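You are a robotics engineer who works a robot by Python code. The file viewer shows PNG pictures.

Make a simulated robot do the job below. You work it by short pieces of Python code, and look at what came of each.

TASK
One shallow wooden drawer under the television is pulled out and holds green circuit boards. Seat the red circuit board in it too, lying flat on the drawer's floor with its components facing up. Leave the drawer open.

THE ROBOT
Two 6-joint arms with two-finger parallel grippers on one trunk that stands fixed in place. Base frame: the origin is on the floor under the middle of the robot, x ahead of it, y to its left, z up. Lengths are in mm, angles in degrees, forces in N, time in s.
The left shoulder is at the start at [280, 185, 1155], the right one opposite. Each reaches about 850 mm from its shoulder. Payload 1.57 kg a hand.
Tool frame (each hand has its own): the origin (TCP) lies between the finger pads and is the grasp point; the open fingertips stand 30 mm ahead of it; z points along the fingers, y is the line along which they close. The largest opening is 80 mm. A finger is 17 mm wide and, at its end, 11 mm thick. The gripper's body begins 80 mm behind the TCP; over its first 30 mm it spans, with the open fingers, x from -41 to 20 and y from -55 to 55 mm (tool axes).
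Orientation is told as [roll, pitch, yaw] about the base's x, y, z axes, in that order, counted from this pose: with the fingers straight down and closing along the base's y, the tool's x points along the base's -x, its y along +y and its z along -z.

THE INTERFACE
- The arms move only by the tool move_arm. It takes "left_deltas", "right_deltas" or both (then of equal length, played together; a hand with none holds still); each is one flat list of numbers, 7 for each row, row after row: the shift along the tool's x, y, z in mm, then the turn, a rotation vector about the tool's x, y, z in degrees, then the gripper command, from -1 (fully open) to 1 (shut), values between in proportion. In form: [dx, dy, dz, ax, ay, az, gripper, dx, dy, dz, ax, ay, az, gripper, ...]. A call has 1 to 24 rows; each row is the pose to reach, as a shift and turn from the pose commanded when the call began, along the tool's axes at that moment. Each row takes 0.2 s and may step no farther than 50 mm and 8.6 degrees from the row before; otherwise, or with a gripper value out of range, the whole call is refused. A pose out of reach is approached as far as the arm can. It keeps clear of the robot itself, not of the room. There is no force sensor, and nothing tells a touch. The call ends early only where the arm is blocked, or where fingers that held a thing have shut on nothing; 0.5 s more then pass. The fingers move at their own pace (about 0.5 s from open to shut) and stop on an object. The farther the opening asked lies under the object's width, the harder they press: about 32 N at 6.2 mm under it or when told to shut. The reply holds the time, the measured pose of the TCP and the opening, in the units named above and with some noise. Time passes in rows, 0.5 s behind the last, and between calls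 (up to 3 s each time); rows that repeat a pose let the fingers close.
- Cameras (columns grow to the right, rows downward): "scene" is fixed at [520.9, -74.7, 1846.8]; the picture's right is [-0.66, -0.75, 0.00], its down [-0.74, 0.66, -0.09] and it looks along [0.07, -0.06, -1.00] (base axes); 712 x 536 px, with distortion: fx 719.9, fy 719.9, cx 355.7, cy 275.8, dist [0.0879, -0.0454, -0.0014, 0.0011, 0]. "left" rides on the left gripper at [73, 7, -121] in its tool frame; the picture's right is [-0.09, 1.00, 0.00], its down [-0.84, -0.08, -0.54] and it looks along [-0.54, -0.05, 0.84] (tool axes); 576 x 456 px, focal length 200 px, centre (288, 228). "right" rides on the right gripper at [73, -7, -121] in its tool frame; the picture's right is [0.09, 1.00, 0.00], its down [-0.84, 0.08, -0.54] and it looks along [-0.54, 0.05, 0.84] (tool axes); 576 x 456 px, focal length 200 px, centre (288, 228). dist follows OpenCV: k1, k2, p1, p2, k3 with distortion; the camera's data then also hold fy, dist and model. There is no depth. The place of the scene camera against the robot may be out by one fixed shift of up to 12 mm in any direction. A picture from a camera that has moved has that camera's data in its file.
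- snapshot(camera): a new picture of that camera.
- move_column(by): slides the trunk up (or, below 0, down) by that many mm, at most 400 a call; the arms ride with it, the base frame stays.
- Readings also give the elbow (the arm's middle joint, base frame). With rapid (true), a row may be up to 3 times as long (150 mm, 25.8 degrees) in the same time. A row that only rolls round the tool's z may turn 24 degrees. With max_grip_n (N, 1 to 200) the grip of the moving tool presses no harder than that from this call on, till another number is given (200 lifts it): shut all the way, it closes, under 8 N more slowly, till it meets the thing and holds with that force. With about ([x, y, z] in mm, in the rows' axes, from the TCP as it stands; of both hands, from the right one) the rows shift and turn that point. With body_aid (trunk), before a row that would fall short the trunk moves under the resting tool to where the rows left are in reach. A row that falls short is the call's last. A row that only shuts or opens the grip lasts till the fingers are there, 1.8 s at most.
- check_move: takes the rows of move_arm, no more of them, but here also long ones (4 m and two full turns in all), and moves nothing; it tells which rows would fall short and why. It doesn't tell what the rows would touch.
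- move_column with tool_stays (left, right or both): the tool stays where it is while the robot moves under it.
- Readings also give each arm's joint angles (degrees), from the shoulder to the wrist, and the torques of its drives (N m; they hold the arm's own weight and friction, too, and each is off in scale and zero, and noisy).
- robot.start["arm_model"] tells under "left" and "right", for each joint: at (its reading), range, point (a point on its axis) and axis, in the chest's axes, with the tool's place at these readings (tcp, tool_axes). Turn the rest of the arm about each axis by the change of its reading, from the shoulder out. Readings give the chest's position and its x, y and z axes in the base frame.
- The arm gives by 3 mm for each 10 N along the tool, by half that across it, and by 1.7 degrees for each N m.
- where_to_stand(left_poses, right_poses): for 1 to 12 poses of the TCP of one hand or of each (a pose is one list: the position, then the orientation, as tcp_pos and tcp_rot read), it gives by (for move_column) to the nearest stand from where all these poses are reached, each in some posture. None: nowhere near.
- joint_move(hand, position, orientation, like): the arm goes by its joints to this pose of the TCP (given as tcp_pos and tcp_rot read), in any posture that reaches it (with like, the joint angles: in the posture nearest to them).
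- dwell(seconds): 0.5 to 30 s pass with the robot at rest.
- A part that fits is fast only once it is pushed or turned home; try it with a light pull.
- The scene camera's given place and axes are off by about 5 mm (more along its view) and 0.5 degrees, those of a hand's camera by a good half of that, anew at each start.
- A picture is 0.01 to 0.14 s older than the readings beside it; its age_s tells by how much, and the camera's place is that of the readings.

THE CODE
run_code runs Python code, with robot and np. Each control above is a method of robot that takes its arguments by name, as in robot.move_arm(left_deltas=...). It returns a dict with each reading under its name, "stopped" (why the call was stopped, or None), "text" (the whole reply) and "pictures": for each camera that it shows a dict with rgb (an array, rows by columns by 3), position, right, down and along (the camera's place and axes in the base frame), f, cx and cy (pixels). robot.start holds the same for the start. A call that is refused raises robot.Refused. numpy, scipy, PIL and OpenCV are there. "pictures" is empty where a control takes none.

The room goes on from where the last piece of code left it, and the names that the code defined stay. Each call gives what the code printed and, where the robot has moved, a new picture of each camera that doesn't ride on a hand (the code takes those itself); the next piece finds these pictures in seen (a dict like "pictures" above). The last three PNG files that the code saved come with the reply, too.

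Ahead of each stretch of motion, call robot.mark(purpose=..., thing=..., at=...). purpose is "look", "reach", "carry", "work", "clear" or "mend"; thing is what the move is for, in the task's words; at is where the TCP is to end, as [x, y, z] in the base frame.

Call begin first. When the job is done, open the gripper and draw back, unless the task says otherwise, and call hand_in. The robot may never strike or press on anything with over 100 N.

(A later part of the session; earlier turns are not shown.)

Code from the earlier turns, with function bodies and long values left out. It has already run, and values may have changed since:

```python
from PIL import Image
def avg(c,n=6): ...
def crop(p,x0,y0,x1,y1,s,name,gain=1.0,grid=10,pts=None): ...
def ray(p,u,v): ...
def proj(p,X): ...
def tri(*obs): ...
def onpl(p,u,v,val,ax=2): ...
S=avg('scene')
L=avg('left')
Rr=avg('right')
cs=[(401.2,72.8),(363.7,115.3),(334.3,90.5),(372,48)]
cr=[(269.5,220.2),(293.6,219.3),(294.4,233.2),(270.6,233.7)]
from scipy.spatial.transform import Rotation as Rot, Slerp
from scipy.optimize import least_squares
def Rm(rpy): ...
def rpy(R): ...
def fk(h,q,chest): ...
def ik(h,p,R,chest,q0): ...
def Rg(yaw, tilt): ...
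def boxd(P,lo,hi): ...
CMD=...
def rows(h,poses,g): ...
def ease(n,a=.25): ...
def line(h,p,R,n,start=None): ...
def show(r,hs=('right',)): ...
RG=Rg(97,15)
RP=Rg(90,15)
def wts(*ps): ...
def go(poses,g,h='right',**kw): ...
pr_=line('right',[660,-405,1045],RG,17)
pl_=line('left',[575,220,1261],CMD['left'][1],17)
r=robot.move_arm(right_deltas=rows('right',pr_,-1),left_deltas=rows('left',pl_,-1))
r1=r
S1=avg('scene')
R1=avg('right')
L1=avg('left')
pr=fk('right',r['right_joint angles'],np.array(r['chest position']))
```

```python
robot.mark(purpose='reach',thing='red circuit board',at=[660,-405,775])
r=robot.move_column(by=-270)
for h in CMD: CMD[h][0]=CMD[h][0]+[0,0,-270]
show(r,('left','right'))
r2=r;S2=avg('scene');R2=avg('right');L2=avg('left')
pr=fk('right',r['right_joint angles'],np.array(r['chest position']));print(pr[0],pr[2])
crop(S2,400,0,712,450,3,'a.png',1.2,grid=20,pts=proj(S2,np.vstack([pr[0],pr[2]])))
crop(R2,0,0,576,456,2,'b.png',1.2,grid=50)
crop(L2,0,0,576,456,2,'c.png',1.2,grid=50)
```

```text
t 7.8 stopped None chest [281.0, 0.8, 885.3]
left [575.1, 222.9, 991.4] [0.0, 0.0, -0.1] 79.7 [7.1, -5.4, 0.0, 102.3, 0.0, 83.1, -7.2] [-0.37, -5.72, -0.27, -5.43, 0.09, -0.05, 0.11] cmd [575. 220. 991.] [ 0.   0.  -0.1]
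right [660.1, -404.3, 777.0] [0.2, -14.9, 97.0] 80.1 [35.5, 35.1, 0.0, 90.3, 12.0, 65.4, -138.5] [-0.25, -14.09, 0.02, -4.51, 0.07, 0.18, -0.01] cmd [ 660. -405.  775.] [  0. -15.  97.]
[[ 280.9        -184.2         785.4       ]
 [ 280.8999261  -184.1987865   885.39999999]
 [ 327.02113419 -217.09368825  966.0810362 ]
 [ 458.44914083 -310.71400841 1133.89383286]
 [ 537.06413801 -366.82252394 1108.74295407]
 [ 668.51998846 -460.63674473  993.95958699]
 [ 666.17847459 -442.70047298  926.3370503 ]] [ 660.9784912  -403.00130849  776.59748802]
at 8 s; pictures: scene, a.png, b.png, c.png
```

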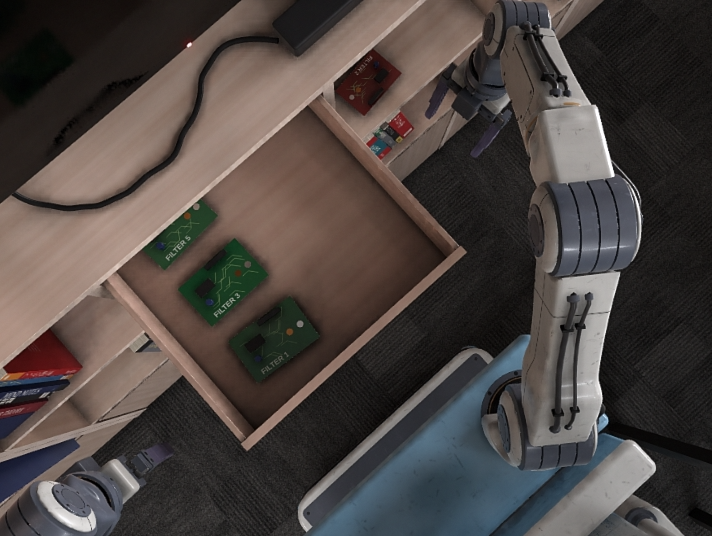

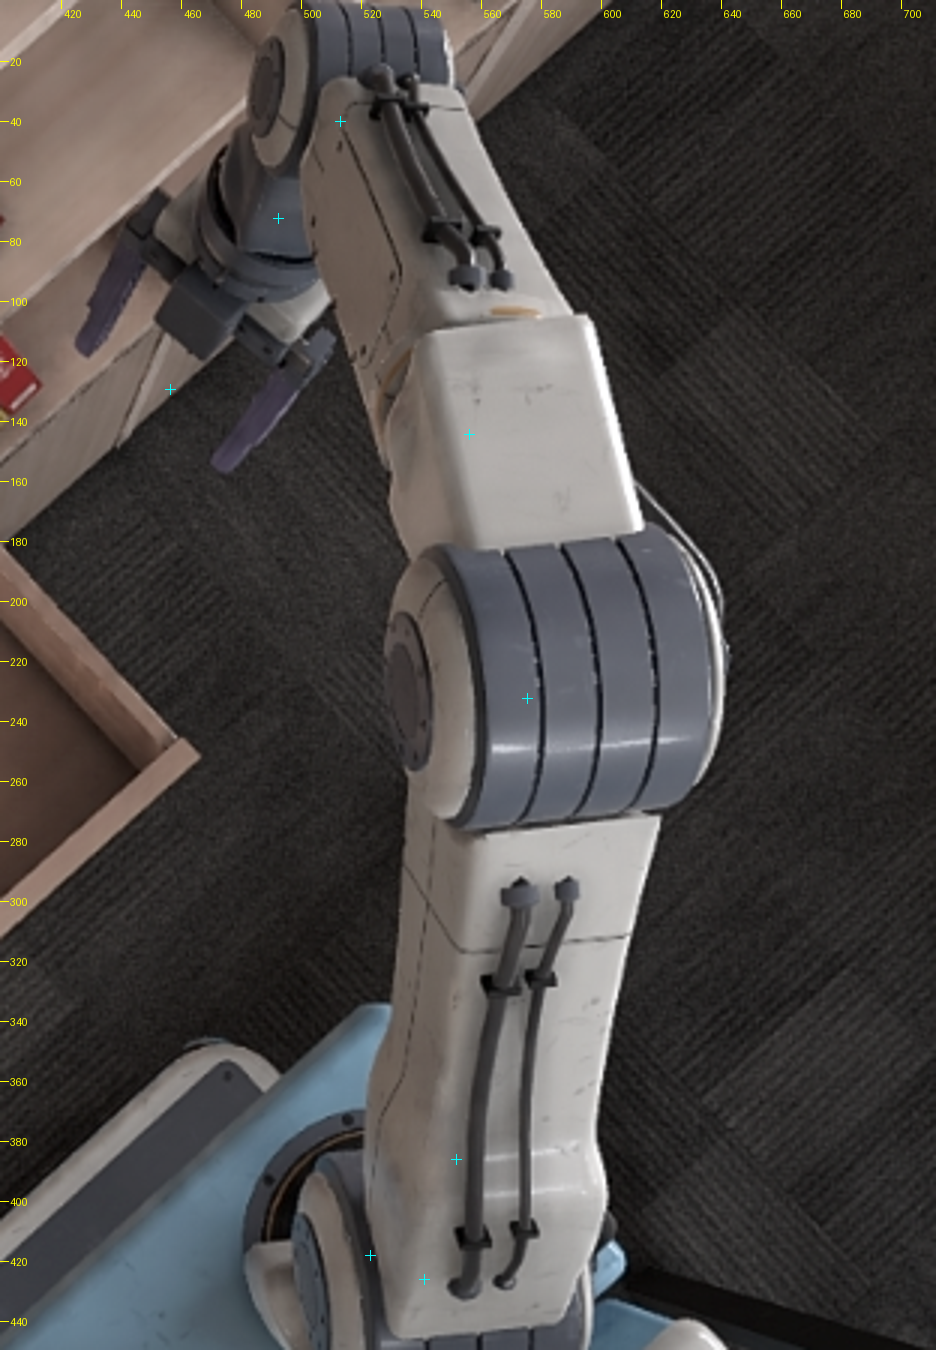

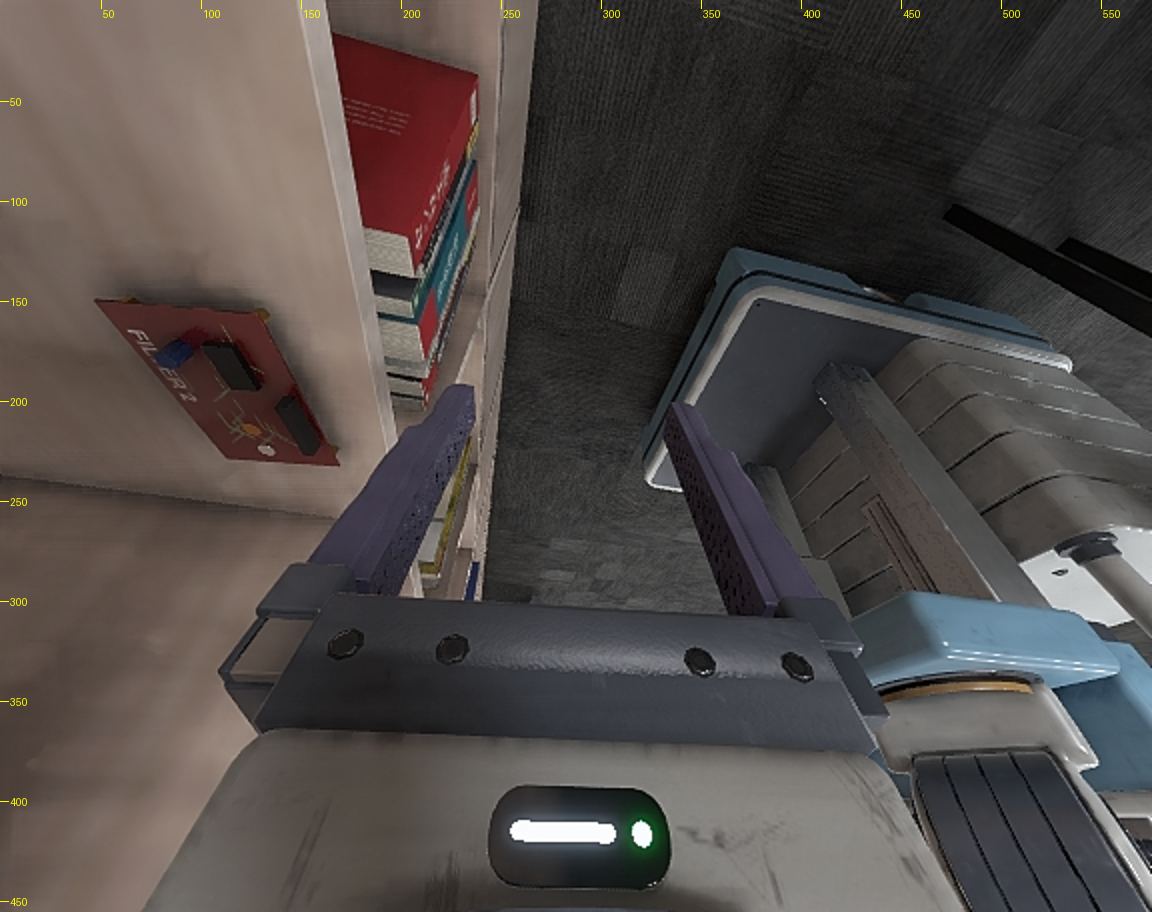

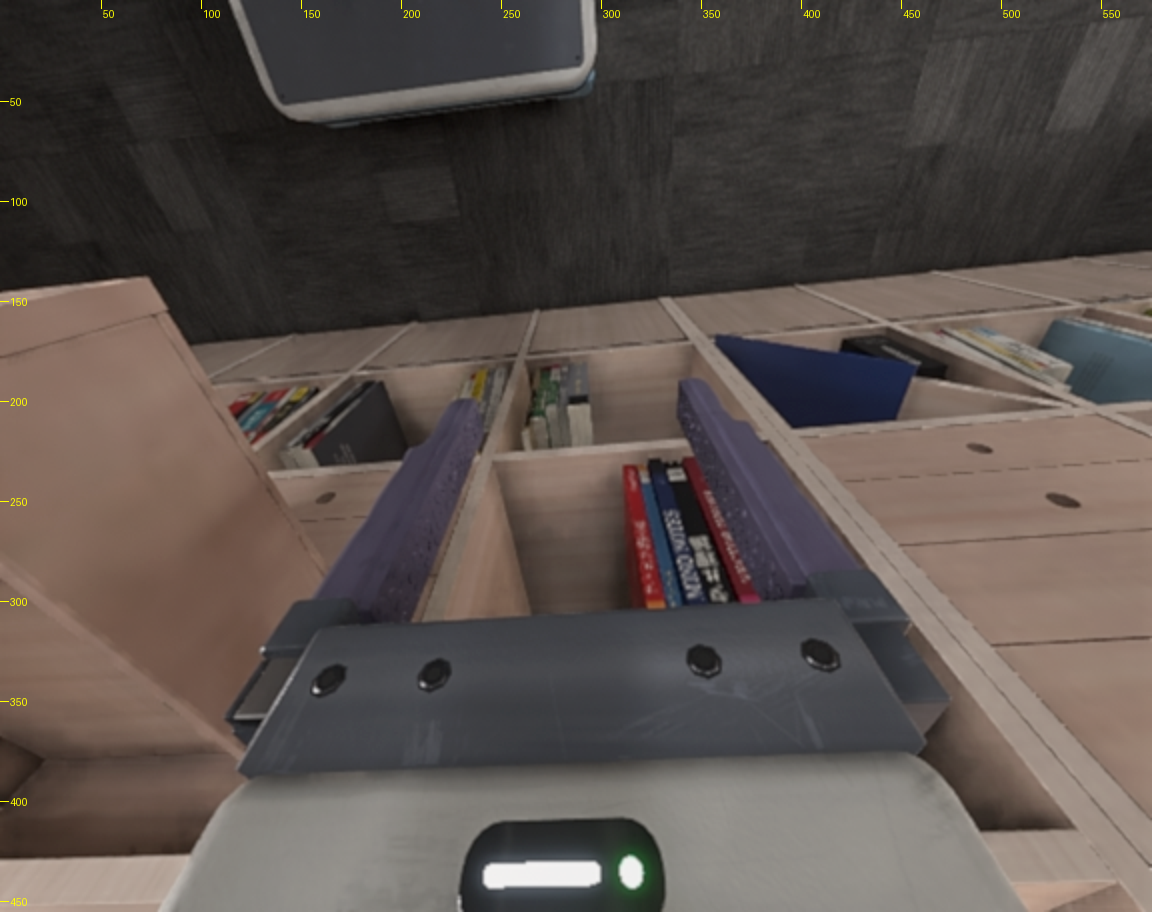

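```python
crop(R2,40,135,200,245,8,'a.png',1.4)
crop(R1,170,60,250,145,12,'b.png',1.4)
crop(S2,410,0,620,170,6,'c.png',1.3)
```

```text
at 8 s; pictures: a.png, b.png, c.png
```

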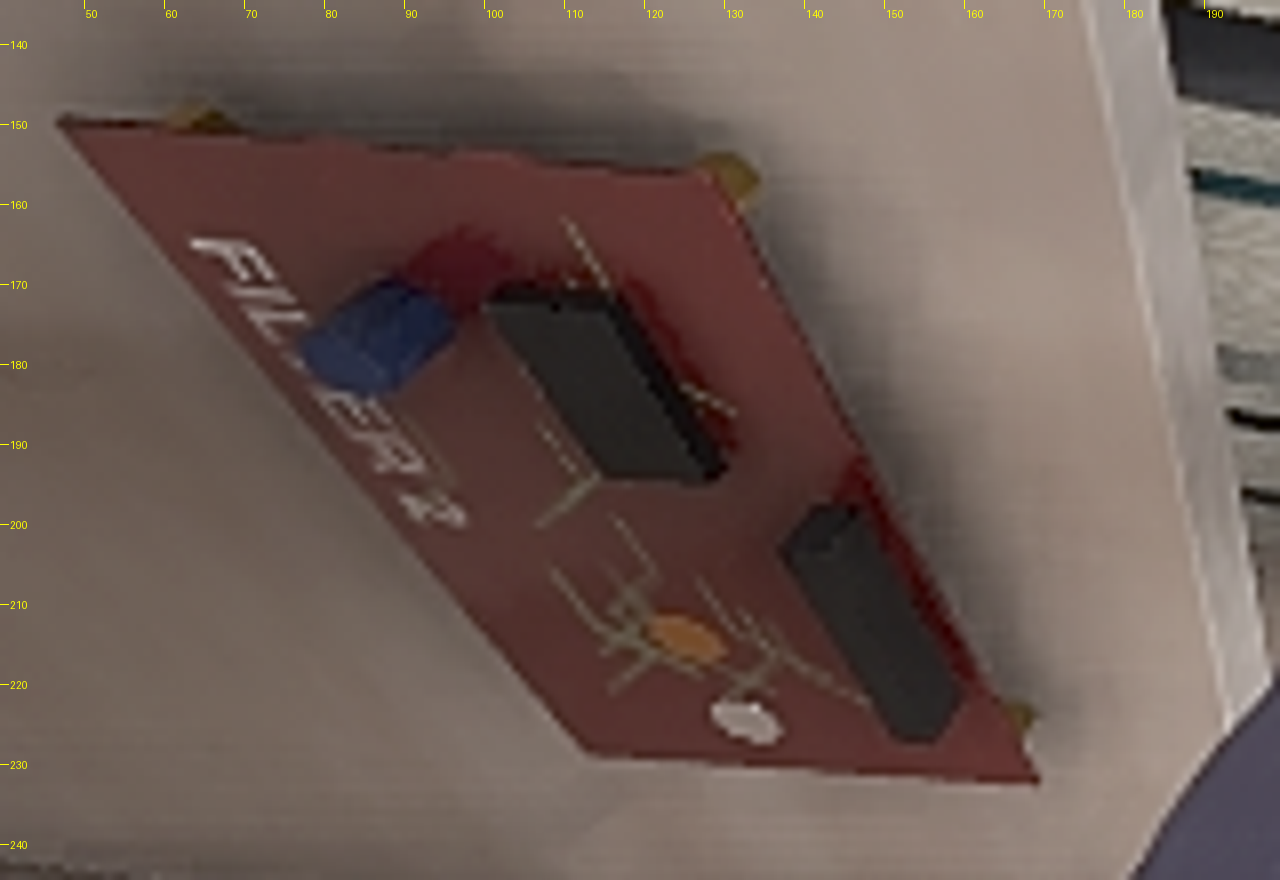

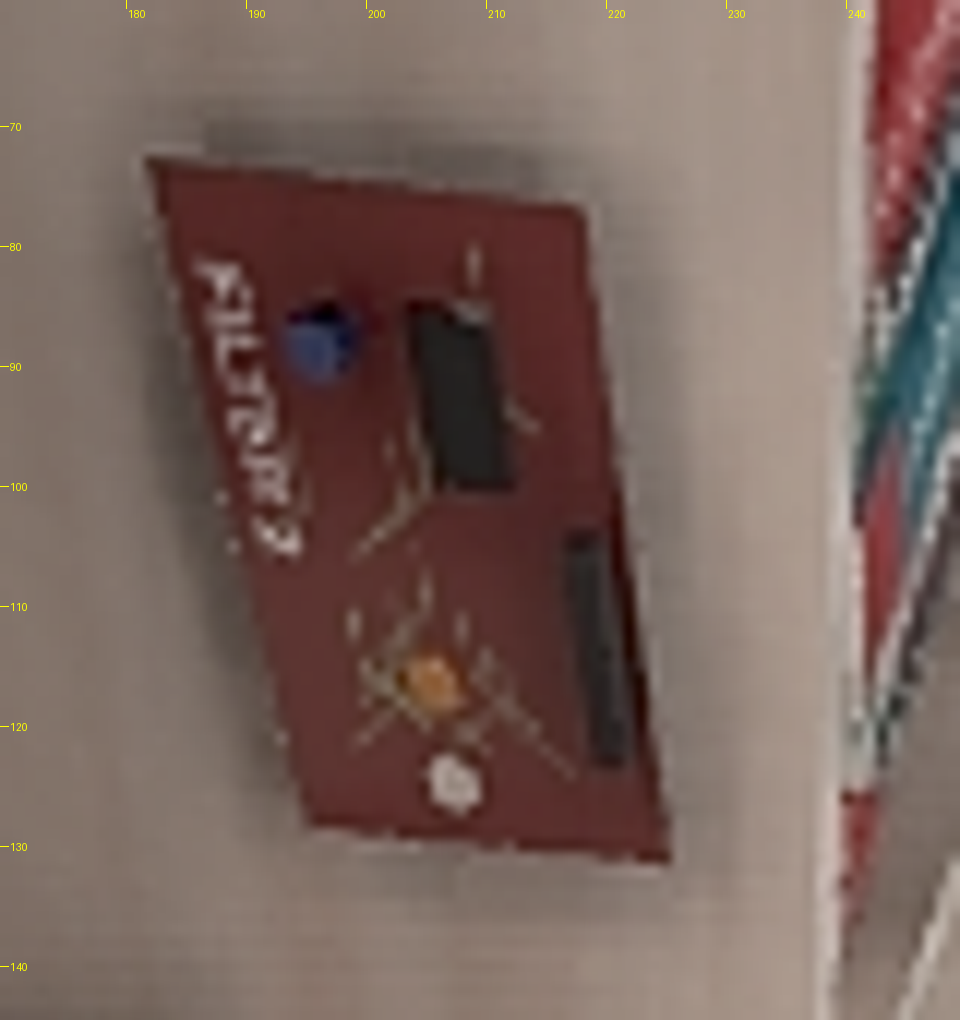

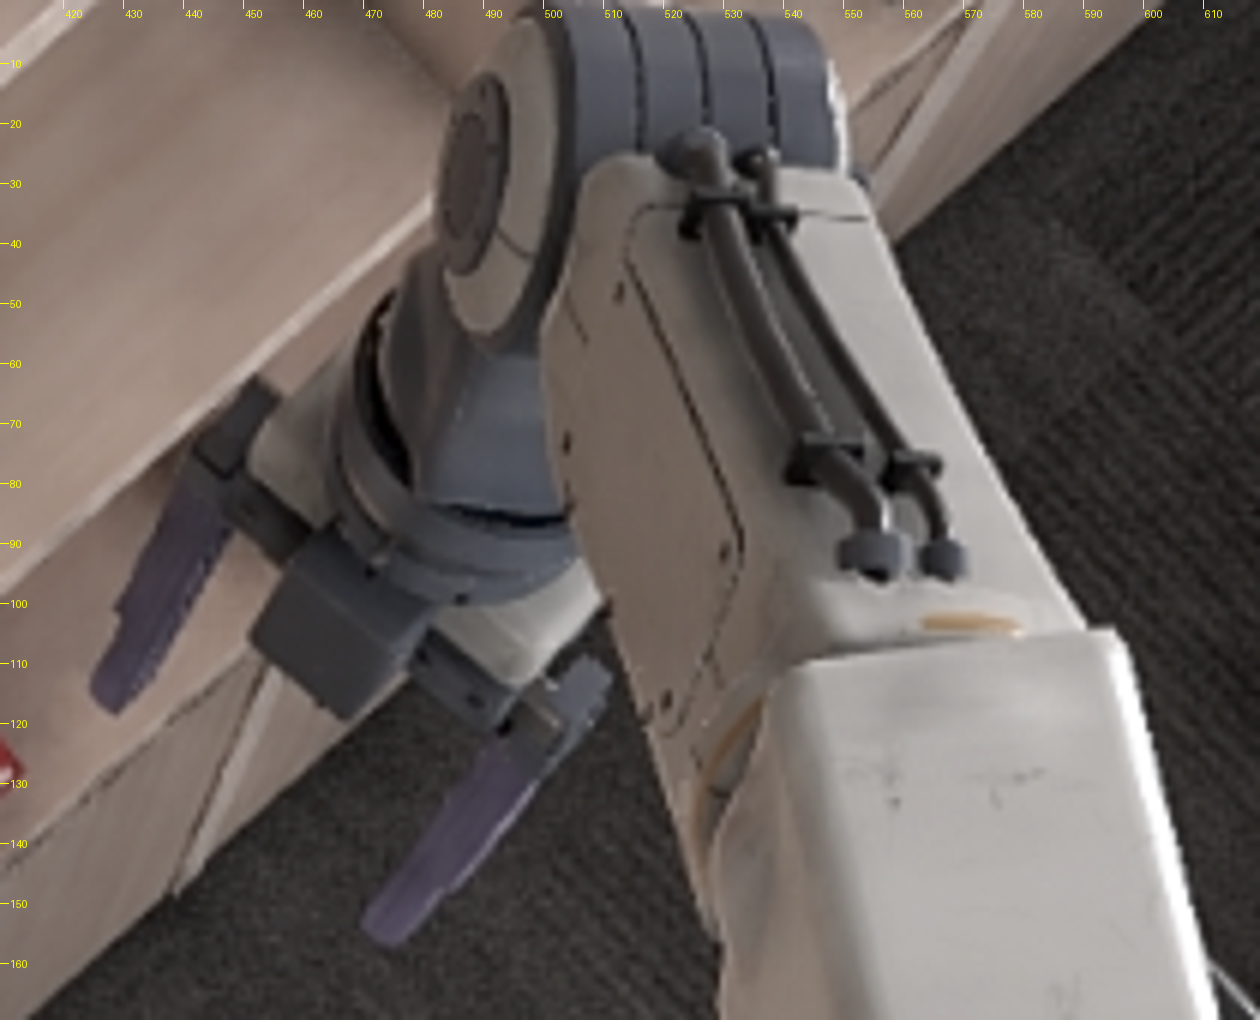

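```python
c1=[(218,76.8),(225.6,131.5),(195,128.2),(181.5,72.5)]
c2=[(128.3,156.3),(169.3,232.8),(112.6,228.8),(46,149.5)]
for i in range(4): print(tri((R1,*c1[i]),(R2,*c2[i])),tri((R1,*c1[i]),(R2,*c2[i]),(Rr,*cr[i])),tri((R1,*c1[i]),(R2,*c2[i]),(Rr,*cr[i]),(S,*cs[i])))
print('white',tri((R1,207.3,124.8),(R2,132.7,224.7)))
print('orange',tri((R1,205.3,116.3),(R2,125.2,214.2)))
print('cap top',tri((R1,195.8,88.8),(R2,82.5,180)))
print('conn',tri((R1,216.4,104),(R2,136.8,203.5)))
def plane(p,a,b):
    o,d1=ray(p,*a);_,d2=ray(p,*b);n=np.cross(d1,d2);n/=np.linalg.norm(n);return n,n@o
def yline(y,*obs):
    A=[];b=[]
    for p,a,c in obs:
        n,d=plane(p,a,c);A.append([n[0],n[2]]);b.append(d-n[1]*y)
    s=np.linalg.lstsq(np.array(A),np.array(b),rcond=None)[0];return s.round(1),(np.array(A)@s-b).round(1)
print('shelf edge',yline(-380,(R2,(174.5,135),(192.5,225)),(R1,(240.3,60),(237.3,140))))
print('shelf edge',yline(-380,(R2,(174.5,135),(192.5,225)),(R1,(240.3,60),(237.3,140)),(Rr,(313.5,213.8),(238,208.7))))
crop(R1,0,0,260,300,4,'a.png',1.2,grid=10)
crop(R2,190,175,380,280,6,'b.png',1.4)
crop(R1,200,245,370,315,7,'c.png',1.2)
Rt=Rm(r2['right_tcp_rot']);pt=np.array(r2['right_tcp_pos'])
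for sy in (-1,1):
    print(proj(R2,[pt+Rt@np.array([x,sy*y,30]) for x in (8.5,-8.5) for y in (40,51)]).round(1))
    print(proj(S2,[pt+Rt@np.array([x,sy*y,30]) for x in (8.5,-8.5) for y in (40,51)]).round(1))
```

```text
(array([ 787.5, -403.9,  732.5]), [0.4, 0.4]) (array([ 782.4, -409.5,  741. ]), [4.2, 1.4, 3.6]) (array([ 785.4, -409.2,  739. ]), [3.3, 3.0, 4.9, 5.4])
(array([ 775.3, -316. ,  734.7]), [0.8, 0.8]) (array([ 771.2, -323.5,  741.3]), [4.7, 1.0, 3.9]) (array([ 774.2, -321.8,  738.8]), [3.3, 2.5, 5.9, 5.1])
(array([ 834.8, -308.8,  735. ]), [0.9, 0.9]) (array([ 830.6, -314.6,  740.1]), [3.5, 1.6, 2.7]) (array([ 834.5, -313. ,  737.5]), [2.1, 3.3, 4.8, 5.5])
(array([ 846.6, -396.9,  733.9]), [0.5, 0.5]) (array([ 840.2, -402.4,  741.5]), [4.2, 2.2, 3.8]) (array([ 845.3, -401.5,  737.8]), [3.1, 3.8, 5.8, 6.1])
white (array([ 810.4, -321.1,  734.9]), [0.7, 0.7])
orange (array([ 813. , -335.9,  734.4]), [0.8, 0.8])
cap top (array([ 822.3, -381.6,  744.3]), [0.3, 0.3])
conn (array([ 788.2, -365.4,  744.6]), [1.1, 1.1])
shelf edge (array([754.5, 720.1]), array([0., 0.]))
shelf edge (array([755.1, 717.4]), array([-0.7,  0.1, -0.6]))
[[238.6 191.1]
 [224.8 189.9]
 [239.4 209.7]
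 [226.4 208.7]]
[[435.4 118.4]
 [430.  113.9]
 [428.7 125.4]
 [423.3 120.8]]
[[335.8 199.7]
 [348.9 200.8]
 [331.5 217.4]
 [343.9 218.4]]
[[474.4 151.6]
 [479.8 156.1]
 [467.9 158.7]
 [473.3 163.3]]
at 8 s; pictures: a.png, b.png, c.png
```

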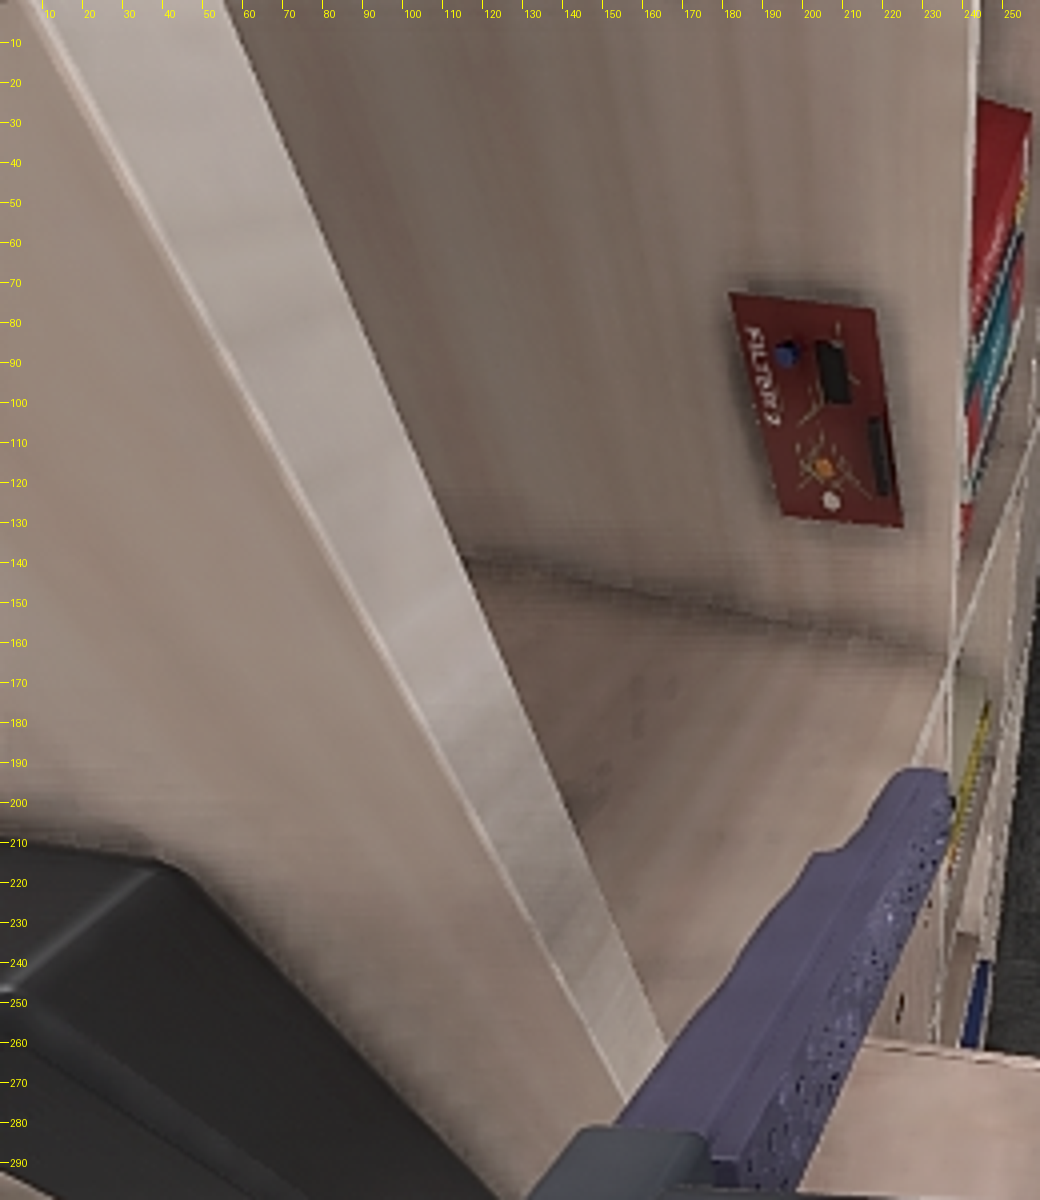

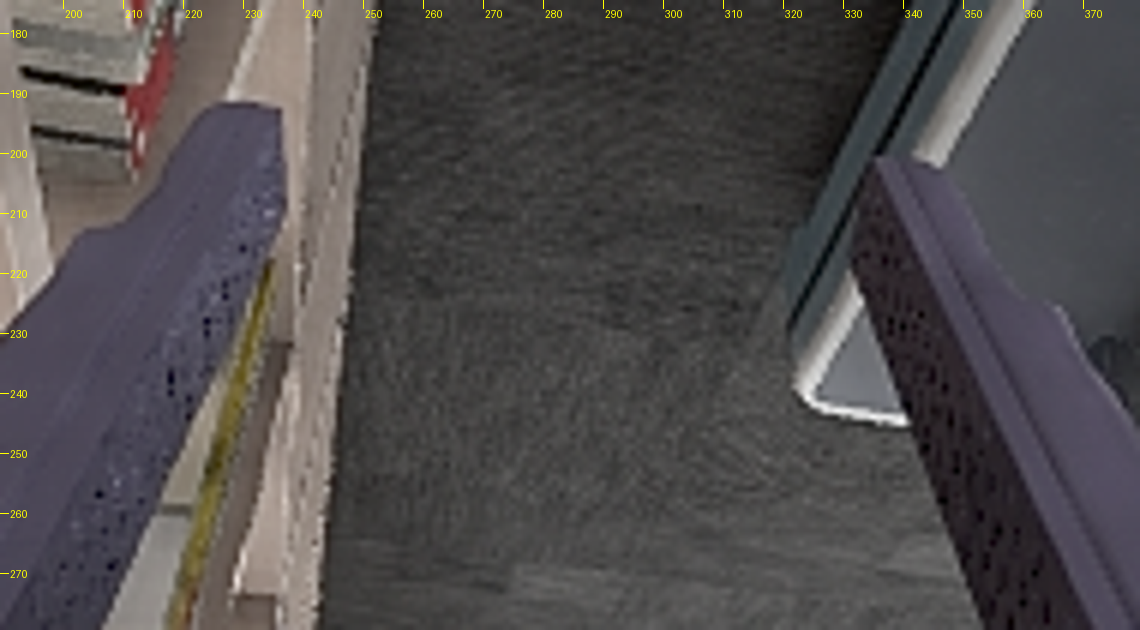

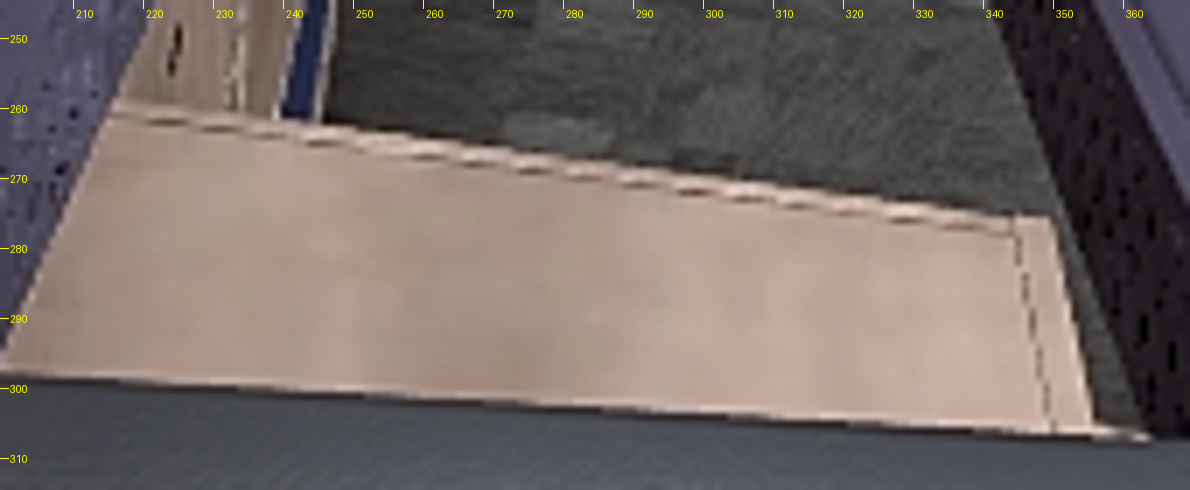

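```python
def tips(r,h): 
    Rt=Rm(r[h+'_tcp_rot']);pt=np.array(r[h+'_tcp_pos'])
    return [pt+Rt@np.array([x,sy*y,30]) for sy in (-1,1) for x in (8.5,-8.5) for y in (40,51)]
ims=[]
for p,rr,h,box in [(S1,r1,'right',(435,20,535,110)),(S2,r2,'right',(400,90,500,180)),(S1,r1,'left',(20,446,120,536)),(S2,r2,'left',(100,410,200,500)),(S,robot.start,'right',(570,120,670,210)),(S,robot.start,'left',(130,350,230,440))]:
    crop(p,*box,5,'t.png',1.4,pts=proj(p,tips(rr,h)));ims.append(np.array(Image.open('t.png')));print(h,proj(p,tips(rr,h)).round(1).tolist())
import os;os.remove('t.png')
Image.fromarray(np.vstack([np.hstack(ims[:3]),np.hstack(ims[3:])])).save('a.png')
crop(L1,0,100,260,275,5,'b.png',1.4)
crop(L2,0,125,360,300,4,'c.png',1.4,pts=proj(L2,tips(r2,'left')))
```

```text
right [[460.8, 47.3], [453.7, 41.3], [452.2, 56.1], [445.1, 50.2], [512.4, 90.6], [519.6, 96.6], [504.0, 99.8], [511.2, 105.8]]
right [[435.4, 118.4], [430.0, 113.9], [428.7, 125.4], [423.3, 120.8], [474.4, 151.6], [479.8, 156.1], [467.9, 158.7], [473.3, 163.3]]
left [[84.9, 511.4], [95.5, 502.0], [71.8, 495.5], [82.4, 486.2], [6.4, 580.6], [-4.6, 590.3], [-6.9, 564.3], [-17.9, 574.0]]
left [[169.4, 459.1], [176.6, 452.8], [160.3, 448.3], [167.4, 442.0], [116.8, 505.7], [109.5, 512.2], [107.6, 494.7], [100.3, 501.2]]
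right [[672.6, 129.9], [681.8, 121.7], [659.2, 116.1], [668.4, 107.9], [605.4, 189.5], [596.2, 197.7], [592.1, 175.5], [582.9, 183.7]]
left [[191.8, 405.6], [201.9, 396.7], [178.7, 390.3], [188.8, 381.5], [117.0, 471.4], [106.5, 480.6], [103.9, 455.7], [93.4, 464.9]]
at 8 s; pictures: a.png, b.png, c.png
```

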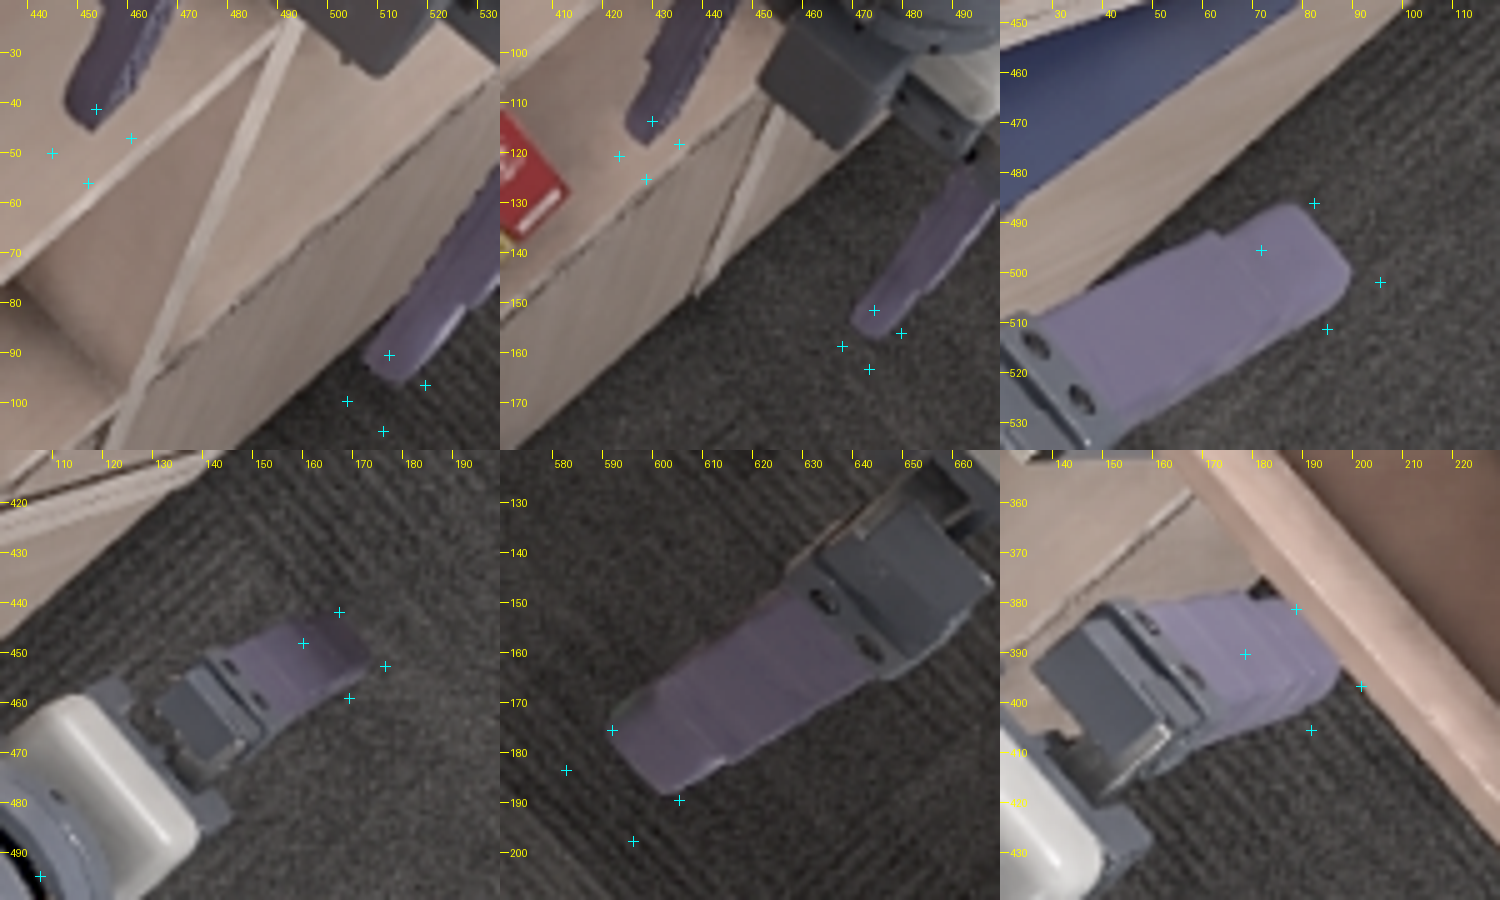

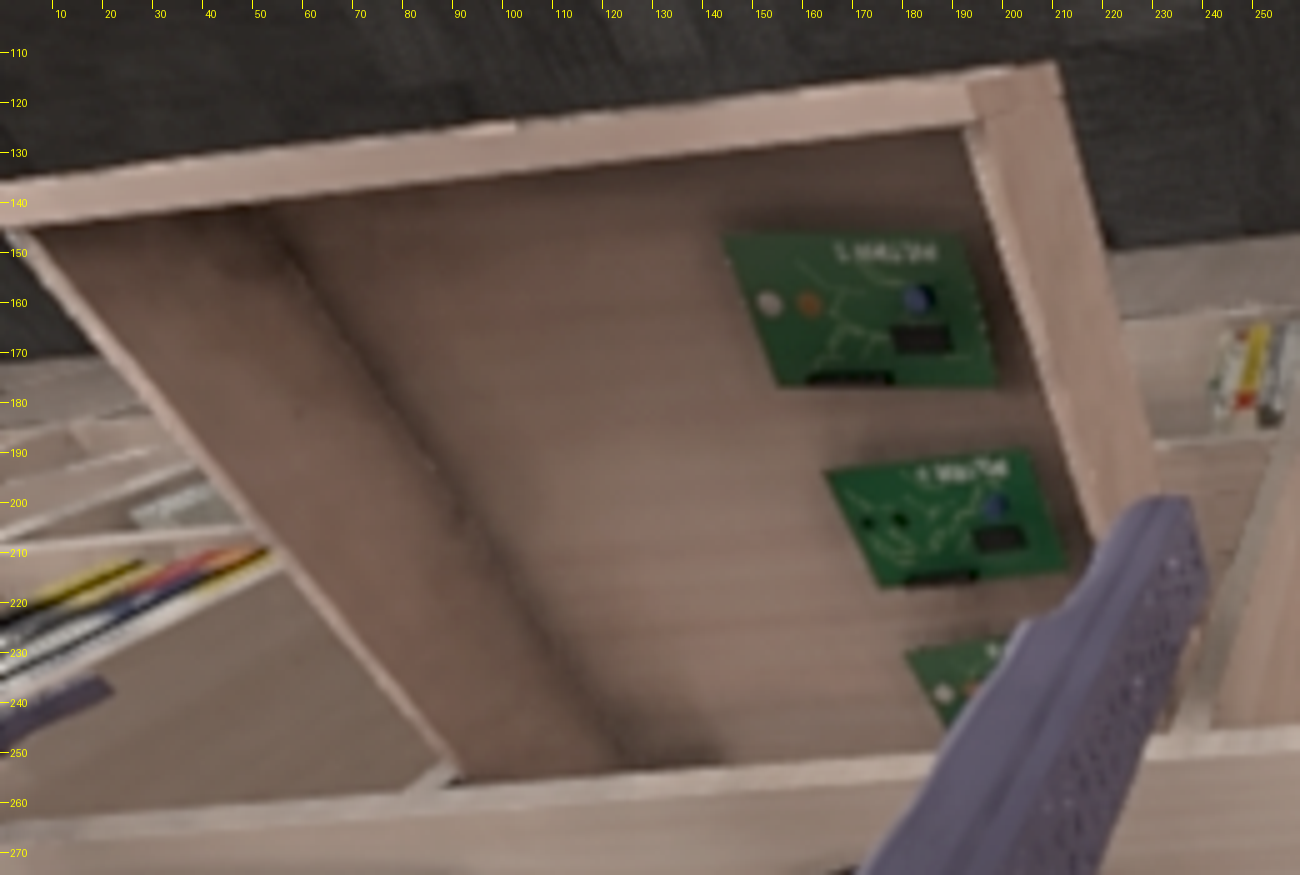

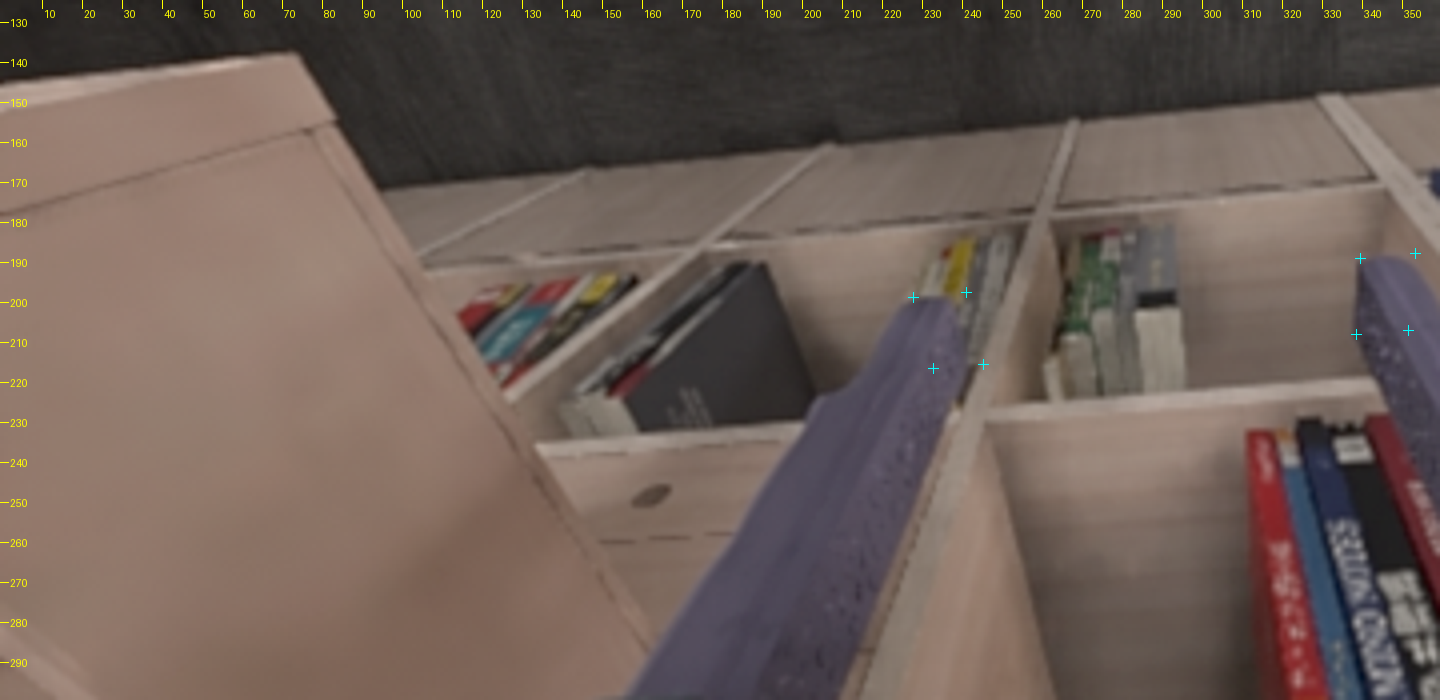

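```python
V=dict(S=(S,'s'),R0=(Rr,'r'),R1=(R1,'r'),R2=(R2,'r'),L0=(L,'l'),L1=(L1,'l'),L2=(L2,'l'))
OB={}
for i in range(4): OB['red%d'%i]=dict(S=cs[i],R0=cr[i],R1=c1[i],R2=c2[i])
OB['redw']=dict(S=(351.2,96.8),R0=(291.4,227.5),R1=(207.3,124.8),R2=(132.7,224.7))
OB['redo']=dict(S=(357.8,89.5),R1=(205.3,116.3),R2=(125.2,214.2))
OB['cap']=dict(R1=(195.8,88.8),R2=(82.5,180))
OB['conn']=dict(R1=(216.4,104),R2=(136.8,203.5))
OB['dRt']=dict(S=(466.5,251.5),L0=(58.5,124.3),R0=(372,185))
OB['dLt']=dict(S=(246.3,450.3),R0=(552,201),L1=(193,115))
OB['dRb']=dict(R0=(357.5,170.7),R1=(349.5,275.5))
OB['dLb']=dict(L1=(210.7,111.7),L2=(74,137.2),L0=(276.9,99.7))
OB['g1a']=dict(S=(319,336),L0=(205,134.5),R0=(440,199.8),L1=(143.7,146))
OB['g1b']=dict(S=(257,382.5),L0=(254.8,135.3),R0=(478.5,206.7),L1=(192,146.2))
OB['g1c']=dict(S=(227,341.5),L0=(256.8,168),R0=(460.3,230.3),L1=(199.7,177.2))
OB['g1d']=dict(S=(289,295),L0=(211.5,167.5),R0=(424.3,224),L1=(155.2,176.6))
OB['g1w']=dict(S=(299.3,323.3),L0=(212.6,150.5),R0=(437.4,211.8),L1=(153.3,160.4))
OB['g3a']=dict(S=(268,274),L0=(218,185.5),R0=(417.5,237),L1=(164,193.6))
OB['g3b']=dict(S=(212,326),L0=(260,180.7),R0=(455.5,239.5),L1=(204.8,189))
OB['g3c']=dict(S=(177.5,289),L0=(265,206),R0=(443,258.5),L1=(213.3,213.3))
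OB['g3d']=dict(S=(234,237.5),R0=(407.3,256.3),L1=(175.3,217.2))
OB['g5a']=dict(S=(217,215),R0=(400.5,266.5),L1=(180.3,229.6))
OB['foot1']=dict(R0=(303.2,161.7),L2=(207,160))
OB['foot2']=dict(R0=(252.2,156.5),L2=(146,166.5),S=(441.5,146.5))
# fingertip ends seen by the scene camera: (reading, hand, tool xy, pixel)
FT=[(r1,'right',(-7.5,-45.5),(449.8,43.8)),(r1,'right',(-7.5,45.5),(510.5,94.3)),(r2,'right',(-7.5,-45.5),(426.4,117)),(r2,'right',(-7.5,45.5),(472,155.8)),
    (r1,'left',(0,-50),(84.8,492)),(r2,'left',(0,-50),(169.8,445.8)),(robot.start,'right',(0,50),(595.8,182.3)),(robot.start,'left',(0,-50),(192,385.5))]
def corr(p,x):
    B=np.stack([p['right'],p['down'],p['along']],1);u,_,vt=np.linalg.svd(B);B=u@vt
    q=dict(p);q['position']=p['position']+B@x[:3];B2=B@Rot.from_rotvec(x[3:6],degrees=True).as_matrix()
    q['right'],q['down'],q['along']=B2.T
    q['f']=p['f']*(1+x[6]/100)
    if 'dist' in p: q['fy']=q['f']
    else: q['cx']=p['cx']-.5;q['cy']=p['cy']-.5
    return q
def ba(fs=.3,verbose=True):
    names=list(OB);X0=np.array([tri(*[(V[v][0],*uv) for v,uv in OB[n].items()])[0] for n in names])
    vs=[v for v in V if v!='S']
    def unpack(x):
        C=dict(s=x[:7],r=x[7:14],l=x[14:21]);tl=x[21];D=x[22:22+6*len(vs)].reshape(-1,6);X=x[22+6*len(vs):].reshape(-1,3)
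        cams={v:corr(p,C[k]+(np.r_[D[vs.index(v)],0] if v!='S' else 0)) for v,(p,k) in V.items()}
        return C,tl,D,dict(zip(names,X)),cams
    def f(x):
        C,tl,D,X,cams=unpack(x);res=[]
        for v in V:
            ns=[n for n in names if v in OB[n]]
            res+=list(((proj(cams[v],[X[n] for n in ns])-np.array([OB[n][v] for n in ns]))/.4).ravel())
        for rr,h,xy,uv in FT:
            res+=list((proj(cams['S'],np.array(rr[h+'_tcp_pos'])+Rm(rr[h+'_tcp_rot'])@np.r_[xy,29+tl])[0]-uv)/1.2)
        res+=list(C['s']/[7,7,10,.5,.5,.5,fs])+list(C['r']/[2.5,2.5,3,.3,.3,.3,fs])+list(C['l']/[2.5,2.5,3,.3,.3,.3,fs])+[tl/1.5]
        res+=list((D/[.4,.4,.4,.07,.07,.07]).ravel())
        res+=[X['foot1'][2]/2,X['foot2'][2]/2]
        for pre in ('red','g'):
            z=np.array([X[n][2] for n in names if n.startswith(pre)]);res+=list((z-z.mean())/.5)
        return np.array(res)
    s=least_squares(f,np.r_[np.zeros(22+6*len(vs)),X0.ravel()],loss='soft_l1')
    C,tl,D,X,cams=unpack(s.x)
    print('cost',s.cost,len(s.fun),'tl',tl)
    for k in C: print(k,C[k].round(2))
    if verbose:
        for n in names: print(n,X[n].round(1),{v:round(float(np.linalg.norm(proj(cams[v],X[n])[0]-uv)),1) for v,uv in OB[n].items()})
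    return C,X,cams
C,X,cams=ba()
print([np.linalg.norm(X['red%d'%i]-X['red%d'%((i+1)%4)]).round(1) for i in range(4)])
print('shelf edge',yline(-380,(cams['R2'],(174.5,135),(192.5,225)),(cams['R1'],(240.3,60),(237.3,140)),(cams['R0'],(313.5,213.8),(238,208.7))))
print('top under',yline(-400,(cams['R1'],(55,0),(165.5,260)),(cams['R0'],(220,277.5),(330,284.8)),(cams['S'],(333.5,81.7),(402,22))))
print('top top',yline(-400,(cams['R1'],(9,0),(156,275)),(cams['R0'],(220,283),(330,290.2)),(cams['S'],(290,114),(398,20))))
print(proj(cams['R2'],tips(r2,'right')).round(1))
```

```text
cost 25.457925077265322 254 tl -0.240049979141541
s [-1.98  5.04  8.67 -0.04  0.13  0.15  0.11]
r [ 0.34 -0.73 -2.05 -0.    0.32 -0.   -0.19]
l [-0.37 -0.63  1.3  -0.22  0.1  -0.01  0.05]
red0 [ 784.8 -406.6  735.1] {'S': 0.2, 'R0': 0.1, 'R1': 0.2, 'R2': 0.2}
red1 [ 773.1 -317.6  735.4] {'S': 0.2, 'R0': 0.4, 'R1': 0.0, 'R2': 0.1}
red2 [ 833.  -309.6  735.2] {'S': 0.3, 'R0': 0.1, 'R1': 0.4, 'R2': 0.2}
red3 [ 844.2 -398.8  735.2] {'S': 0.2, 'R0': 0.2, 'R1': 0.1, 'R2': 0.1}
redw [ 808.3 -322.6  735.5] {'S': 0.0, 'R0': 0.2, 'R1': 0.1, 'R2': 0.2}
redo [ 810.4 -337.9  735.5] {'S': 0.2, 'R1': 0.2, 'R2': 0.1}
cap [ 820.1 -383.9  745.7] {'R1': 0.4, 'R2': 0.2}
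conn [ 785.6 -367.5  746. ] {'R1': 0.4, 'R2': 0.2}
dRt [ 511.7 -229.  1050.8] {'S': 0.1, 'L0': 0.2, 'R0': 0.3}
dLt [ 511.    91.4 1049.5] {'S': 0.1, 'R0': 0.1, 'L1': 0.2}
dRb [ 512.3 -229.4  972.6] {'R0': 0.1, 'R1': 0.1}
dLb [510.8  92.5 975. ] {'L1': 0.4, 'L2': 0.1, 'L0': 0.3}
g1a [552.8 -44.9 984.1] {'S': 0.1, 'L0': 0.7, 'R0': 0.2, 'L1': 0.2}
g1b [561.   45.1 984.2] {'S': 0.2, 'L0': 0.5, 'R0': 0.5, 'L1': 0.5}
g1c [620.5  39.6 984.3] {'S': 0.3, 'L0': 0.2, 'R0': 0.1, 'L1': 0.3}
g1d [612.3 -50.4 984.2] {'S': 0.5, 'L0': 0.5, 'R0': 0.0, 'L1': 0.4}
g1w [579.7 -37.8 984.8] {'S': 0.2, 'L0': 0.3, 'R0': 0.3, 'L1': 0.5}
g3a [648.6 -48.4 984. ] {'S': 0.3, 'L0': 0.4, 'R0': 0.4, 'L1': 0.2}
g3b [646.2  41.4 984.5] {'S': 0.5, 'L0': 0.3, 'R0': 0.5, 'L1': 0.3}
g3c [705.6  42.7 984.4] {'S': 0.2, 'L0': 0.2, 'R0': 0.5, 'L1': 0.2}
g3d [707.9 -47.4 984.1] {'S': 0.3, 'R0': 0.3, 'L1': 0.3}
g5a [742.1 -49.9 984. ] {'S': 0.1, 'R0': 0.6, 'L1': 0.3}
foot1 [ 7.475e+02 -2.340e+02 -2.000e-01] {'R0': 0.3, 'L2': 0.2}
foot2 [ 7.472e+02 -5.773e+02  6.000e-01] {'R0': 0.4, 'L2': 0.4, 'S': 0.1}
[np.float64(89.7), np.float64(60.4), np.float64(89.9), np.float64(60.0)]
shelf edge (array([751.1, 724.7]), array([-0.3,  0. , -0.2]))
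top under (array([ 750. , 1053.6]), array([-0.4,  0.3, -0.1]))
top top (array([ 750.1, 1068.9]), array([-0.4,  0.3, -0.1]))
[[237.4 192.2]
 [223.8 191. ]
 [238.2 210.5]
 [225.3 209.5]
 [333.3 200.7]
 [346.1 201.8]
 [329.1 218.1]
 [341.2 219.1]]
at 8 s; pictures: none, as the robot has not moved
```

```python
Bc=np.mean([X['red%d'%i] for i in range(4)],0)
e=(X['red1']-X['red0']+X['red2']-X['red3']);yawB=np.degrees(np.arctan2(e[1],e[0]));print(Bc,yawB)
eL=np.array([np.cos(np.radians(yawB)),np.sin(np.radians(yawB)),0]);eW=np.array([eL[1],-eL[0],0])
def loc(P): P=np.array(P)-Bc;return np.stack([P@eL,P@eW,P[...,2]],-1)
for uv in [(130.3,157),(64.5,151.5),(165.5,224.3)]:
    print([loc(onpl(cams['R2'],*uv,Bc[2]-h)).round(1).tolist() for h in (6.6,7.6,8.6,9.6)])
print([onpl(cams['R2'],*uv,750,0) for uv in [(174.5,135),(192.5,225),(184.5,135)]])
def Rgf(lean,fw,yaw=None):
    yaw=yawB if yaw is None else yaw
    a=np.array([np.cos(np.radians(yaw)),np.sin(np.radians(yaw)),0])
    return Rot.from_rotvec(-a*fw,degrees=True).as_matrix()@Rg(yaw,lean)
def tp(s,w,z,lean,fw):
    R=Rgf(lean,fw);t=Bc+s*eL+w*eW;t[2]=z;return t-30*R[:,2],R
chest=np.array(r2['chest position'])
def report(poses,q=None):
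    q=r2['right_joint angles'] if q is None else q
    for p,R in poses:
        q,e=ik('right',p,R,chest,q);P,A,_,_=fk('right',q,chest)
        fa=P[5]+np.linspace(0,1.4,60)[:,None]*(P[4]-P[5]);ua=P[1]+np.linspace(0,1,60)[:,None]*(P[3]-P[1])
        T=np.array([p+R@[x,y,30] for y in (-51,-40,40,51) for x in (8.5,-8.5)]);l=loc(T)
        print(p.round(),'e %.1f j4 %d j6 %d'%(e,q[3],q[5]),'wrist',P[5].round(),'ceil %d'%boxd(fa,[750,-900,1053.6],[1100,400,1069]).min(),
          'ua %d elb %d'%(boxd(ua,[511,-229.5,900],[760,93,1100]).min(),boxd(P[3],[511,-229.5,973],[760,93,1050])),
          'far w %.0f..%.0f z %.1f near w %.0f z %.1f'%(l[:4,1].min(),l[:4,1].max(),T[:4,2].min(),l[4:,1].max(),T[4:,2].min()))
report([CMD['right'],tp(-12,-90,750,24,10),tp(-4,-55,748,24,10),tp(0,-22,747,24,10),tp(0,-5,745,24,6),tp(0,0,742,24,0),tp(0,0,732,24,0),tp(0,-30,740,24,0),tp(0,-60,740,24,0),tp(0,-90,740,24,0)])
```

```text
[ 808.7684338  -358.16448315  735.23770478] 97.33631445897318
[[-40.8, -26.0, -6.6], [-40.1, -25.2, -7.6], [-39.5, -24.3, -8.6], [-38.8, -23.5, -9.6]]
[[-40.4, 24.6, -6.6], [-39.9, 25.8, -7.6], [-39.2, 26.9, -8.6], [-38.5, 28.1, -9.6]]
[[39.0, -25.4, -6.6], [40.1, -24.5, -7.6], [41.3, -23.7, -8.6], [42.4, -22.8, -9.6]]
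[array([ 750. , -428.1,  727.7]), array([ 750. , -327.3,  727.5]), array([ 750. , -420.8,  710.8])]
[ 660. -405.  775.] e 0.0 j4 90 j6 65 wrist [ 667. -463.  992.] ceil 103 ua 99 elb 128 far w -114..-102 z 743.8 near w -193 z 743.8
[ 718. -394.  777.] e 0.0 j4 79 j6 70 wrist [ 694. -490.  979.] ceil 92 ua 100 elb 119 far w -51..-39 z 753.5 near w -129 z 737.7
[ 752. -382.  775.] e 0.0 j4 72 j6 72 wrist [ 728. -477.  977.] ceil 75 ua 88 elb 105 far w -16..-4 z 751.5 near w -94 z 735.7
[ 784. -374.  774.] e 0.0 j4 63 j6 75 wrist [ 760. -469.  976.] ceil 63 ua 78 elb 97 far w 17..29 z 750.5 near w -61 z 734.7
[ 803. -371.  772.] e 0.0 j4 50 j6 82 wrist [ 793. -465.  977.] ceil 57 ua 70 elb 96 far w 34..46 z 745.7 near w -44 z 736.2
[ 810. -370.  769.] e 0.0 j4 33 j6 94 wrist [ 822. -461.  975.] ceil 64 ua 64 elb 97 far w 40..51 z 738.5 near w -40 z 738.5
[ 810. -370.  759.] e 0.0 j4 34 j6 92 wrist [ 822. -461.  965.] ceil 71 ua 64 elb 98 far w 40..51 z 728.5 near w -40 z 728.5
[ 781. -374.  767.] e 0.0 j4 51 j6 86 wrist [ 792. -465.  973.] ceil 60 ua 70 elb 96 far w 10..21 z 736.5 near w -70 z 736.5
[ 751. -378.  767.] e 0.0 j4 62 j6 81 wrist [ 763. -469.  973.] ceil 65 ua 77 elb 97 far w -20..-9 z 736.5 near w -100 z 736.5
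[ 721. -382.  767.] e 0.0 j4 72 j6 77 wrist [ 733. -473.  973.] ceil 76 ua 85 elb 102 far w -50..-39 z 736.5 near w -130 z 736.5
at 8 s; pictures: none, as the robot has not moved
```

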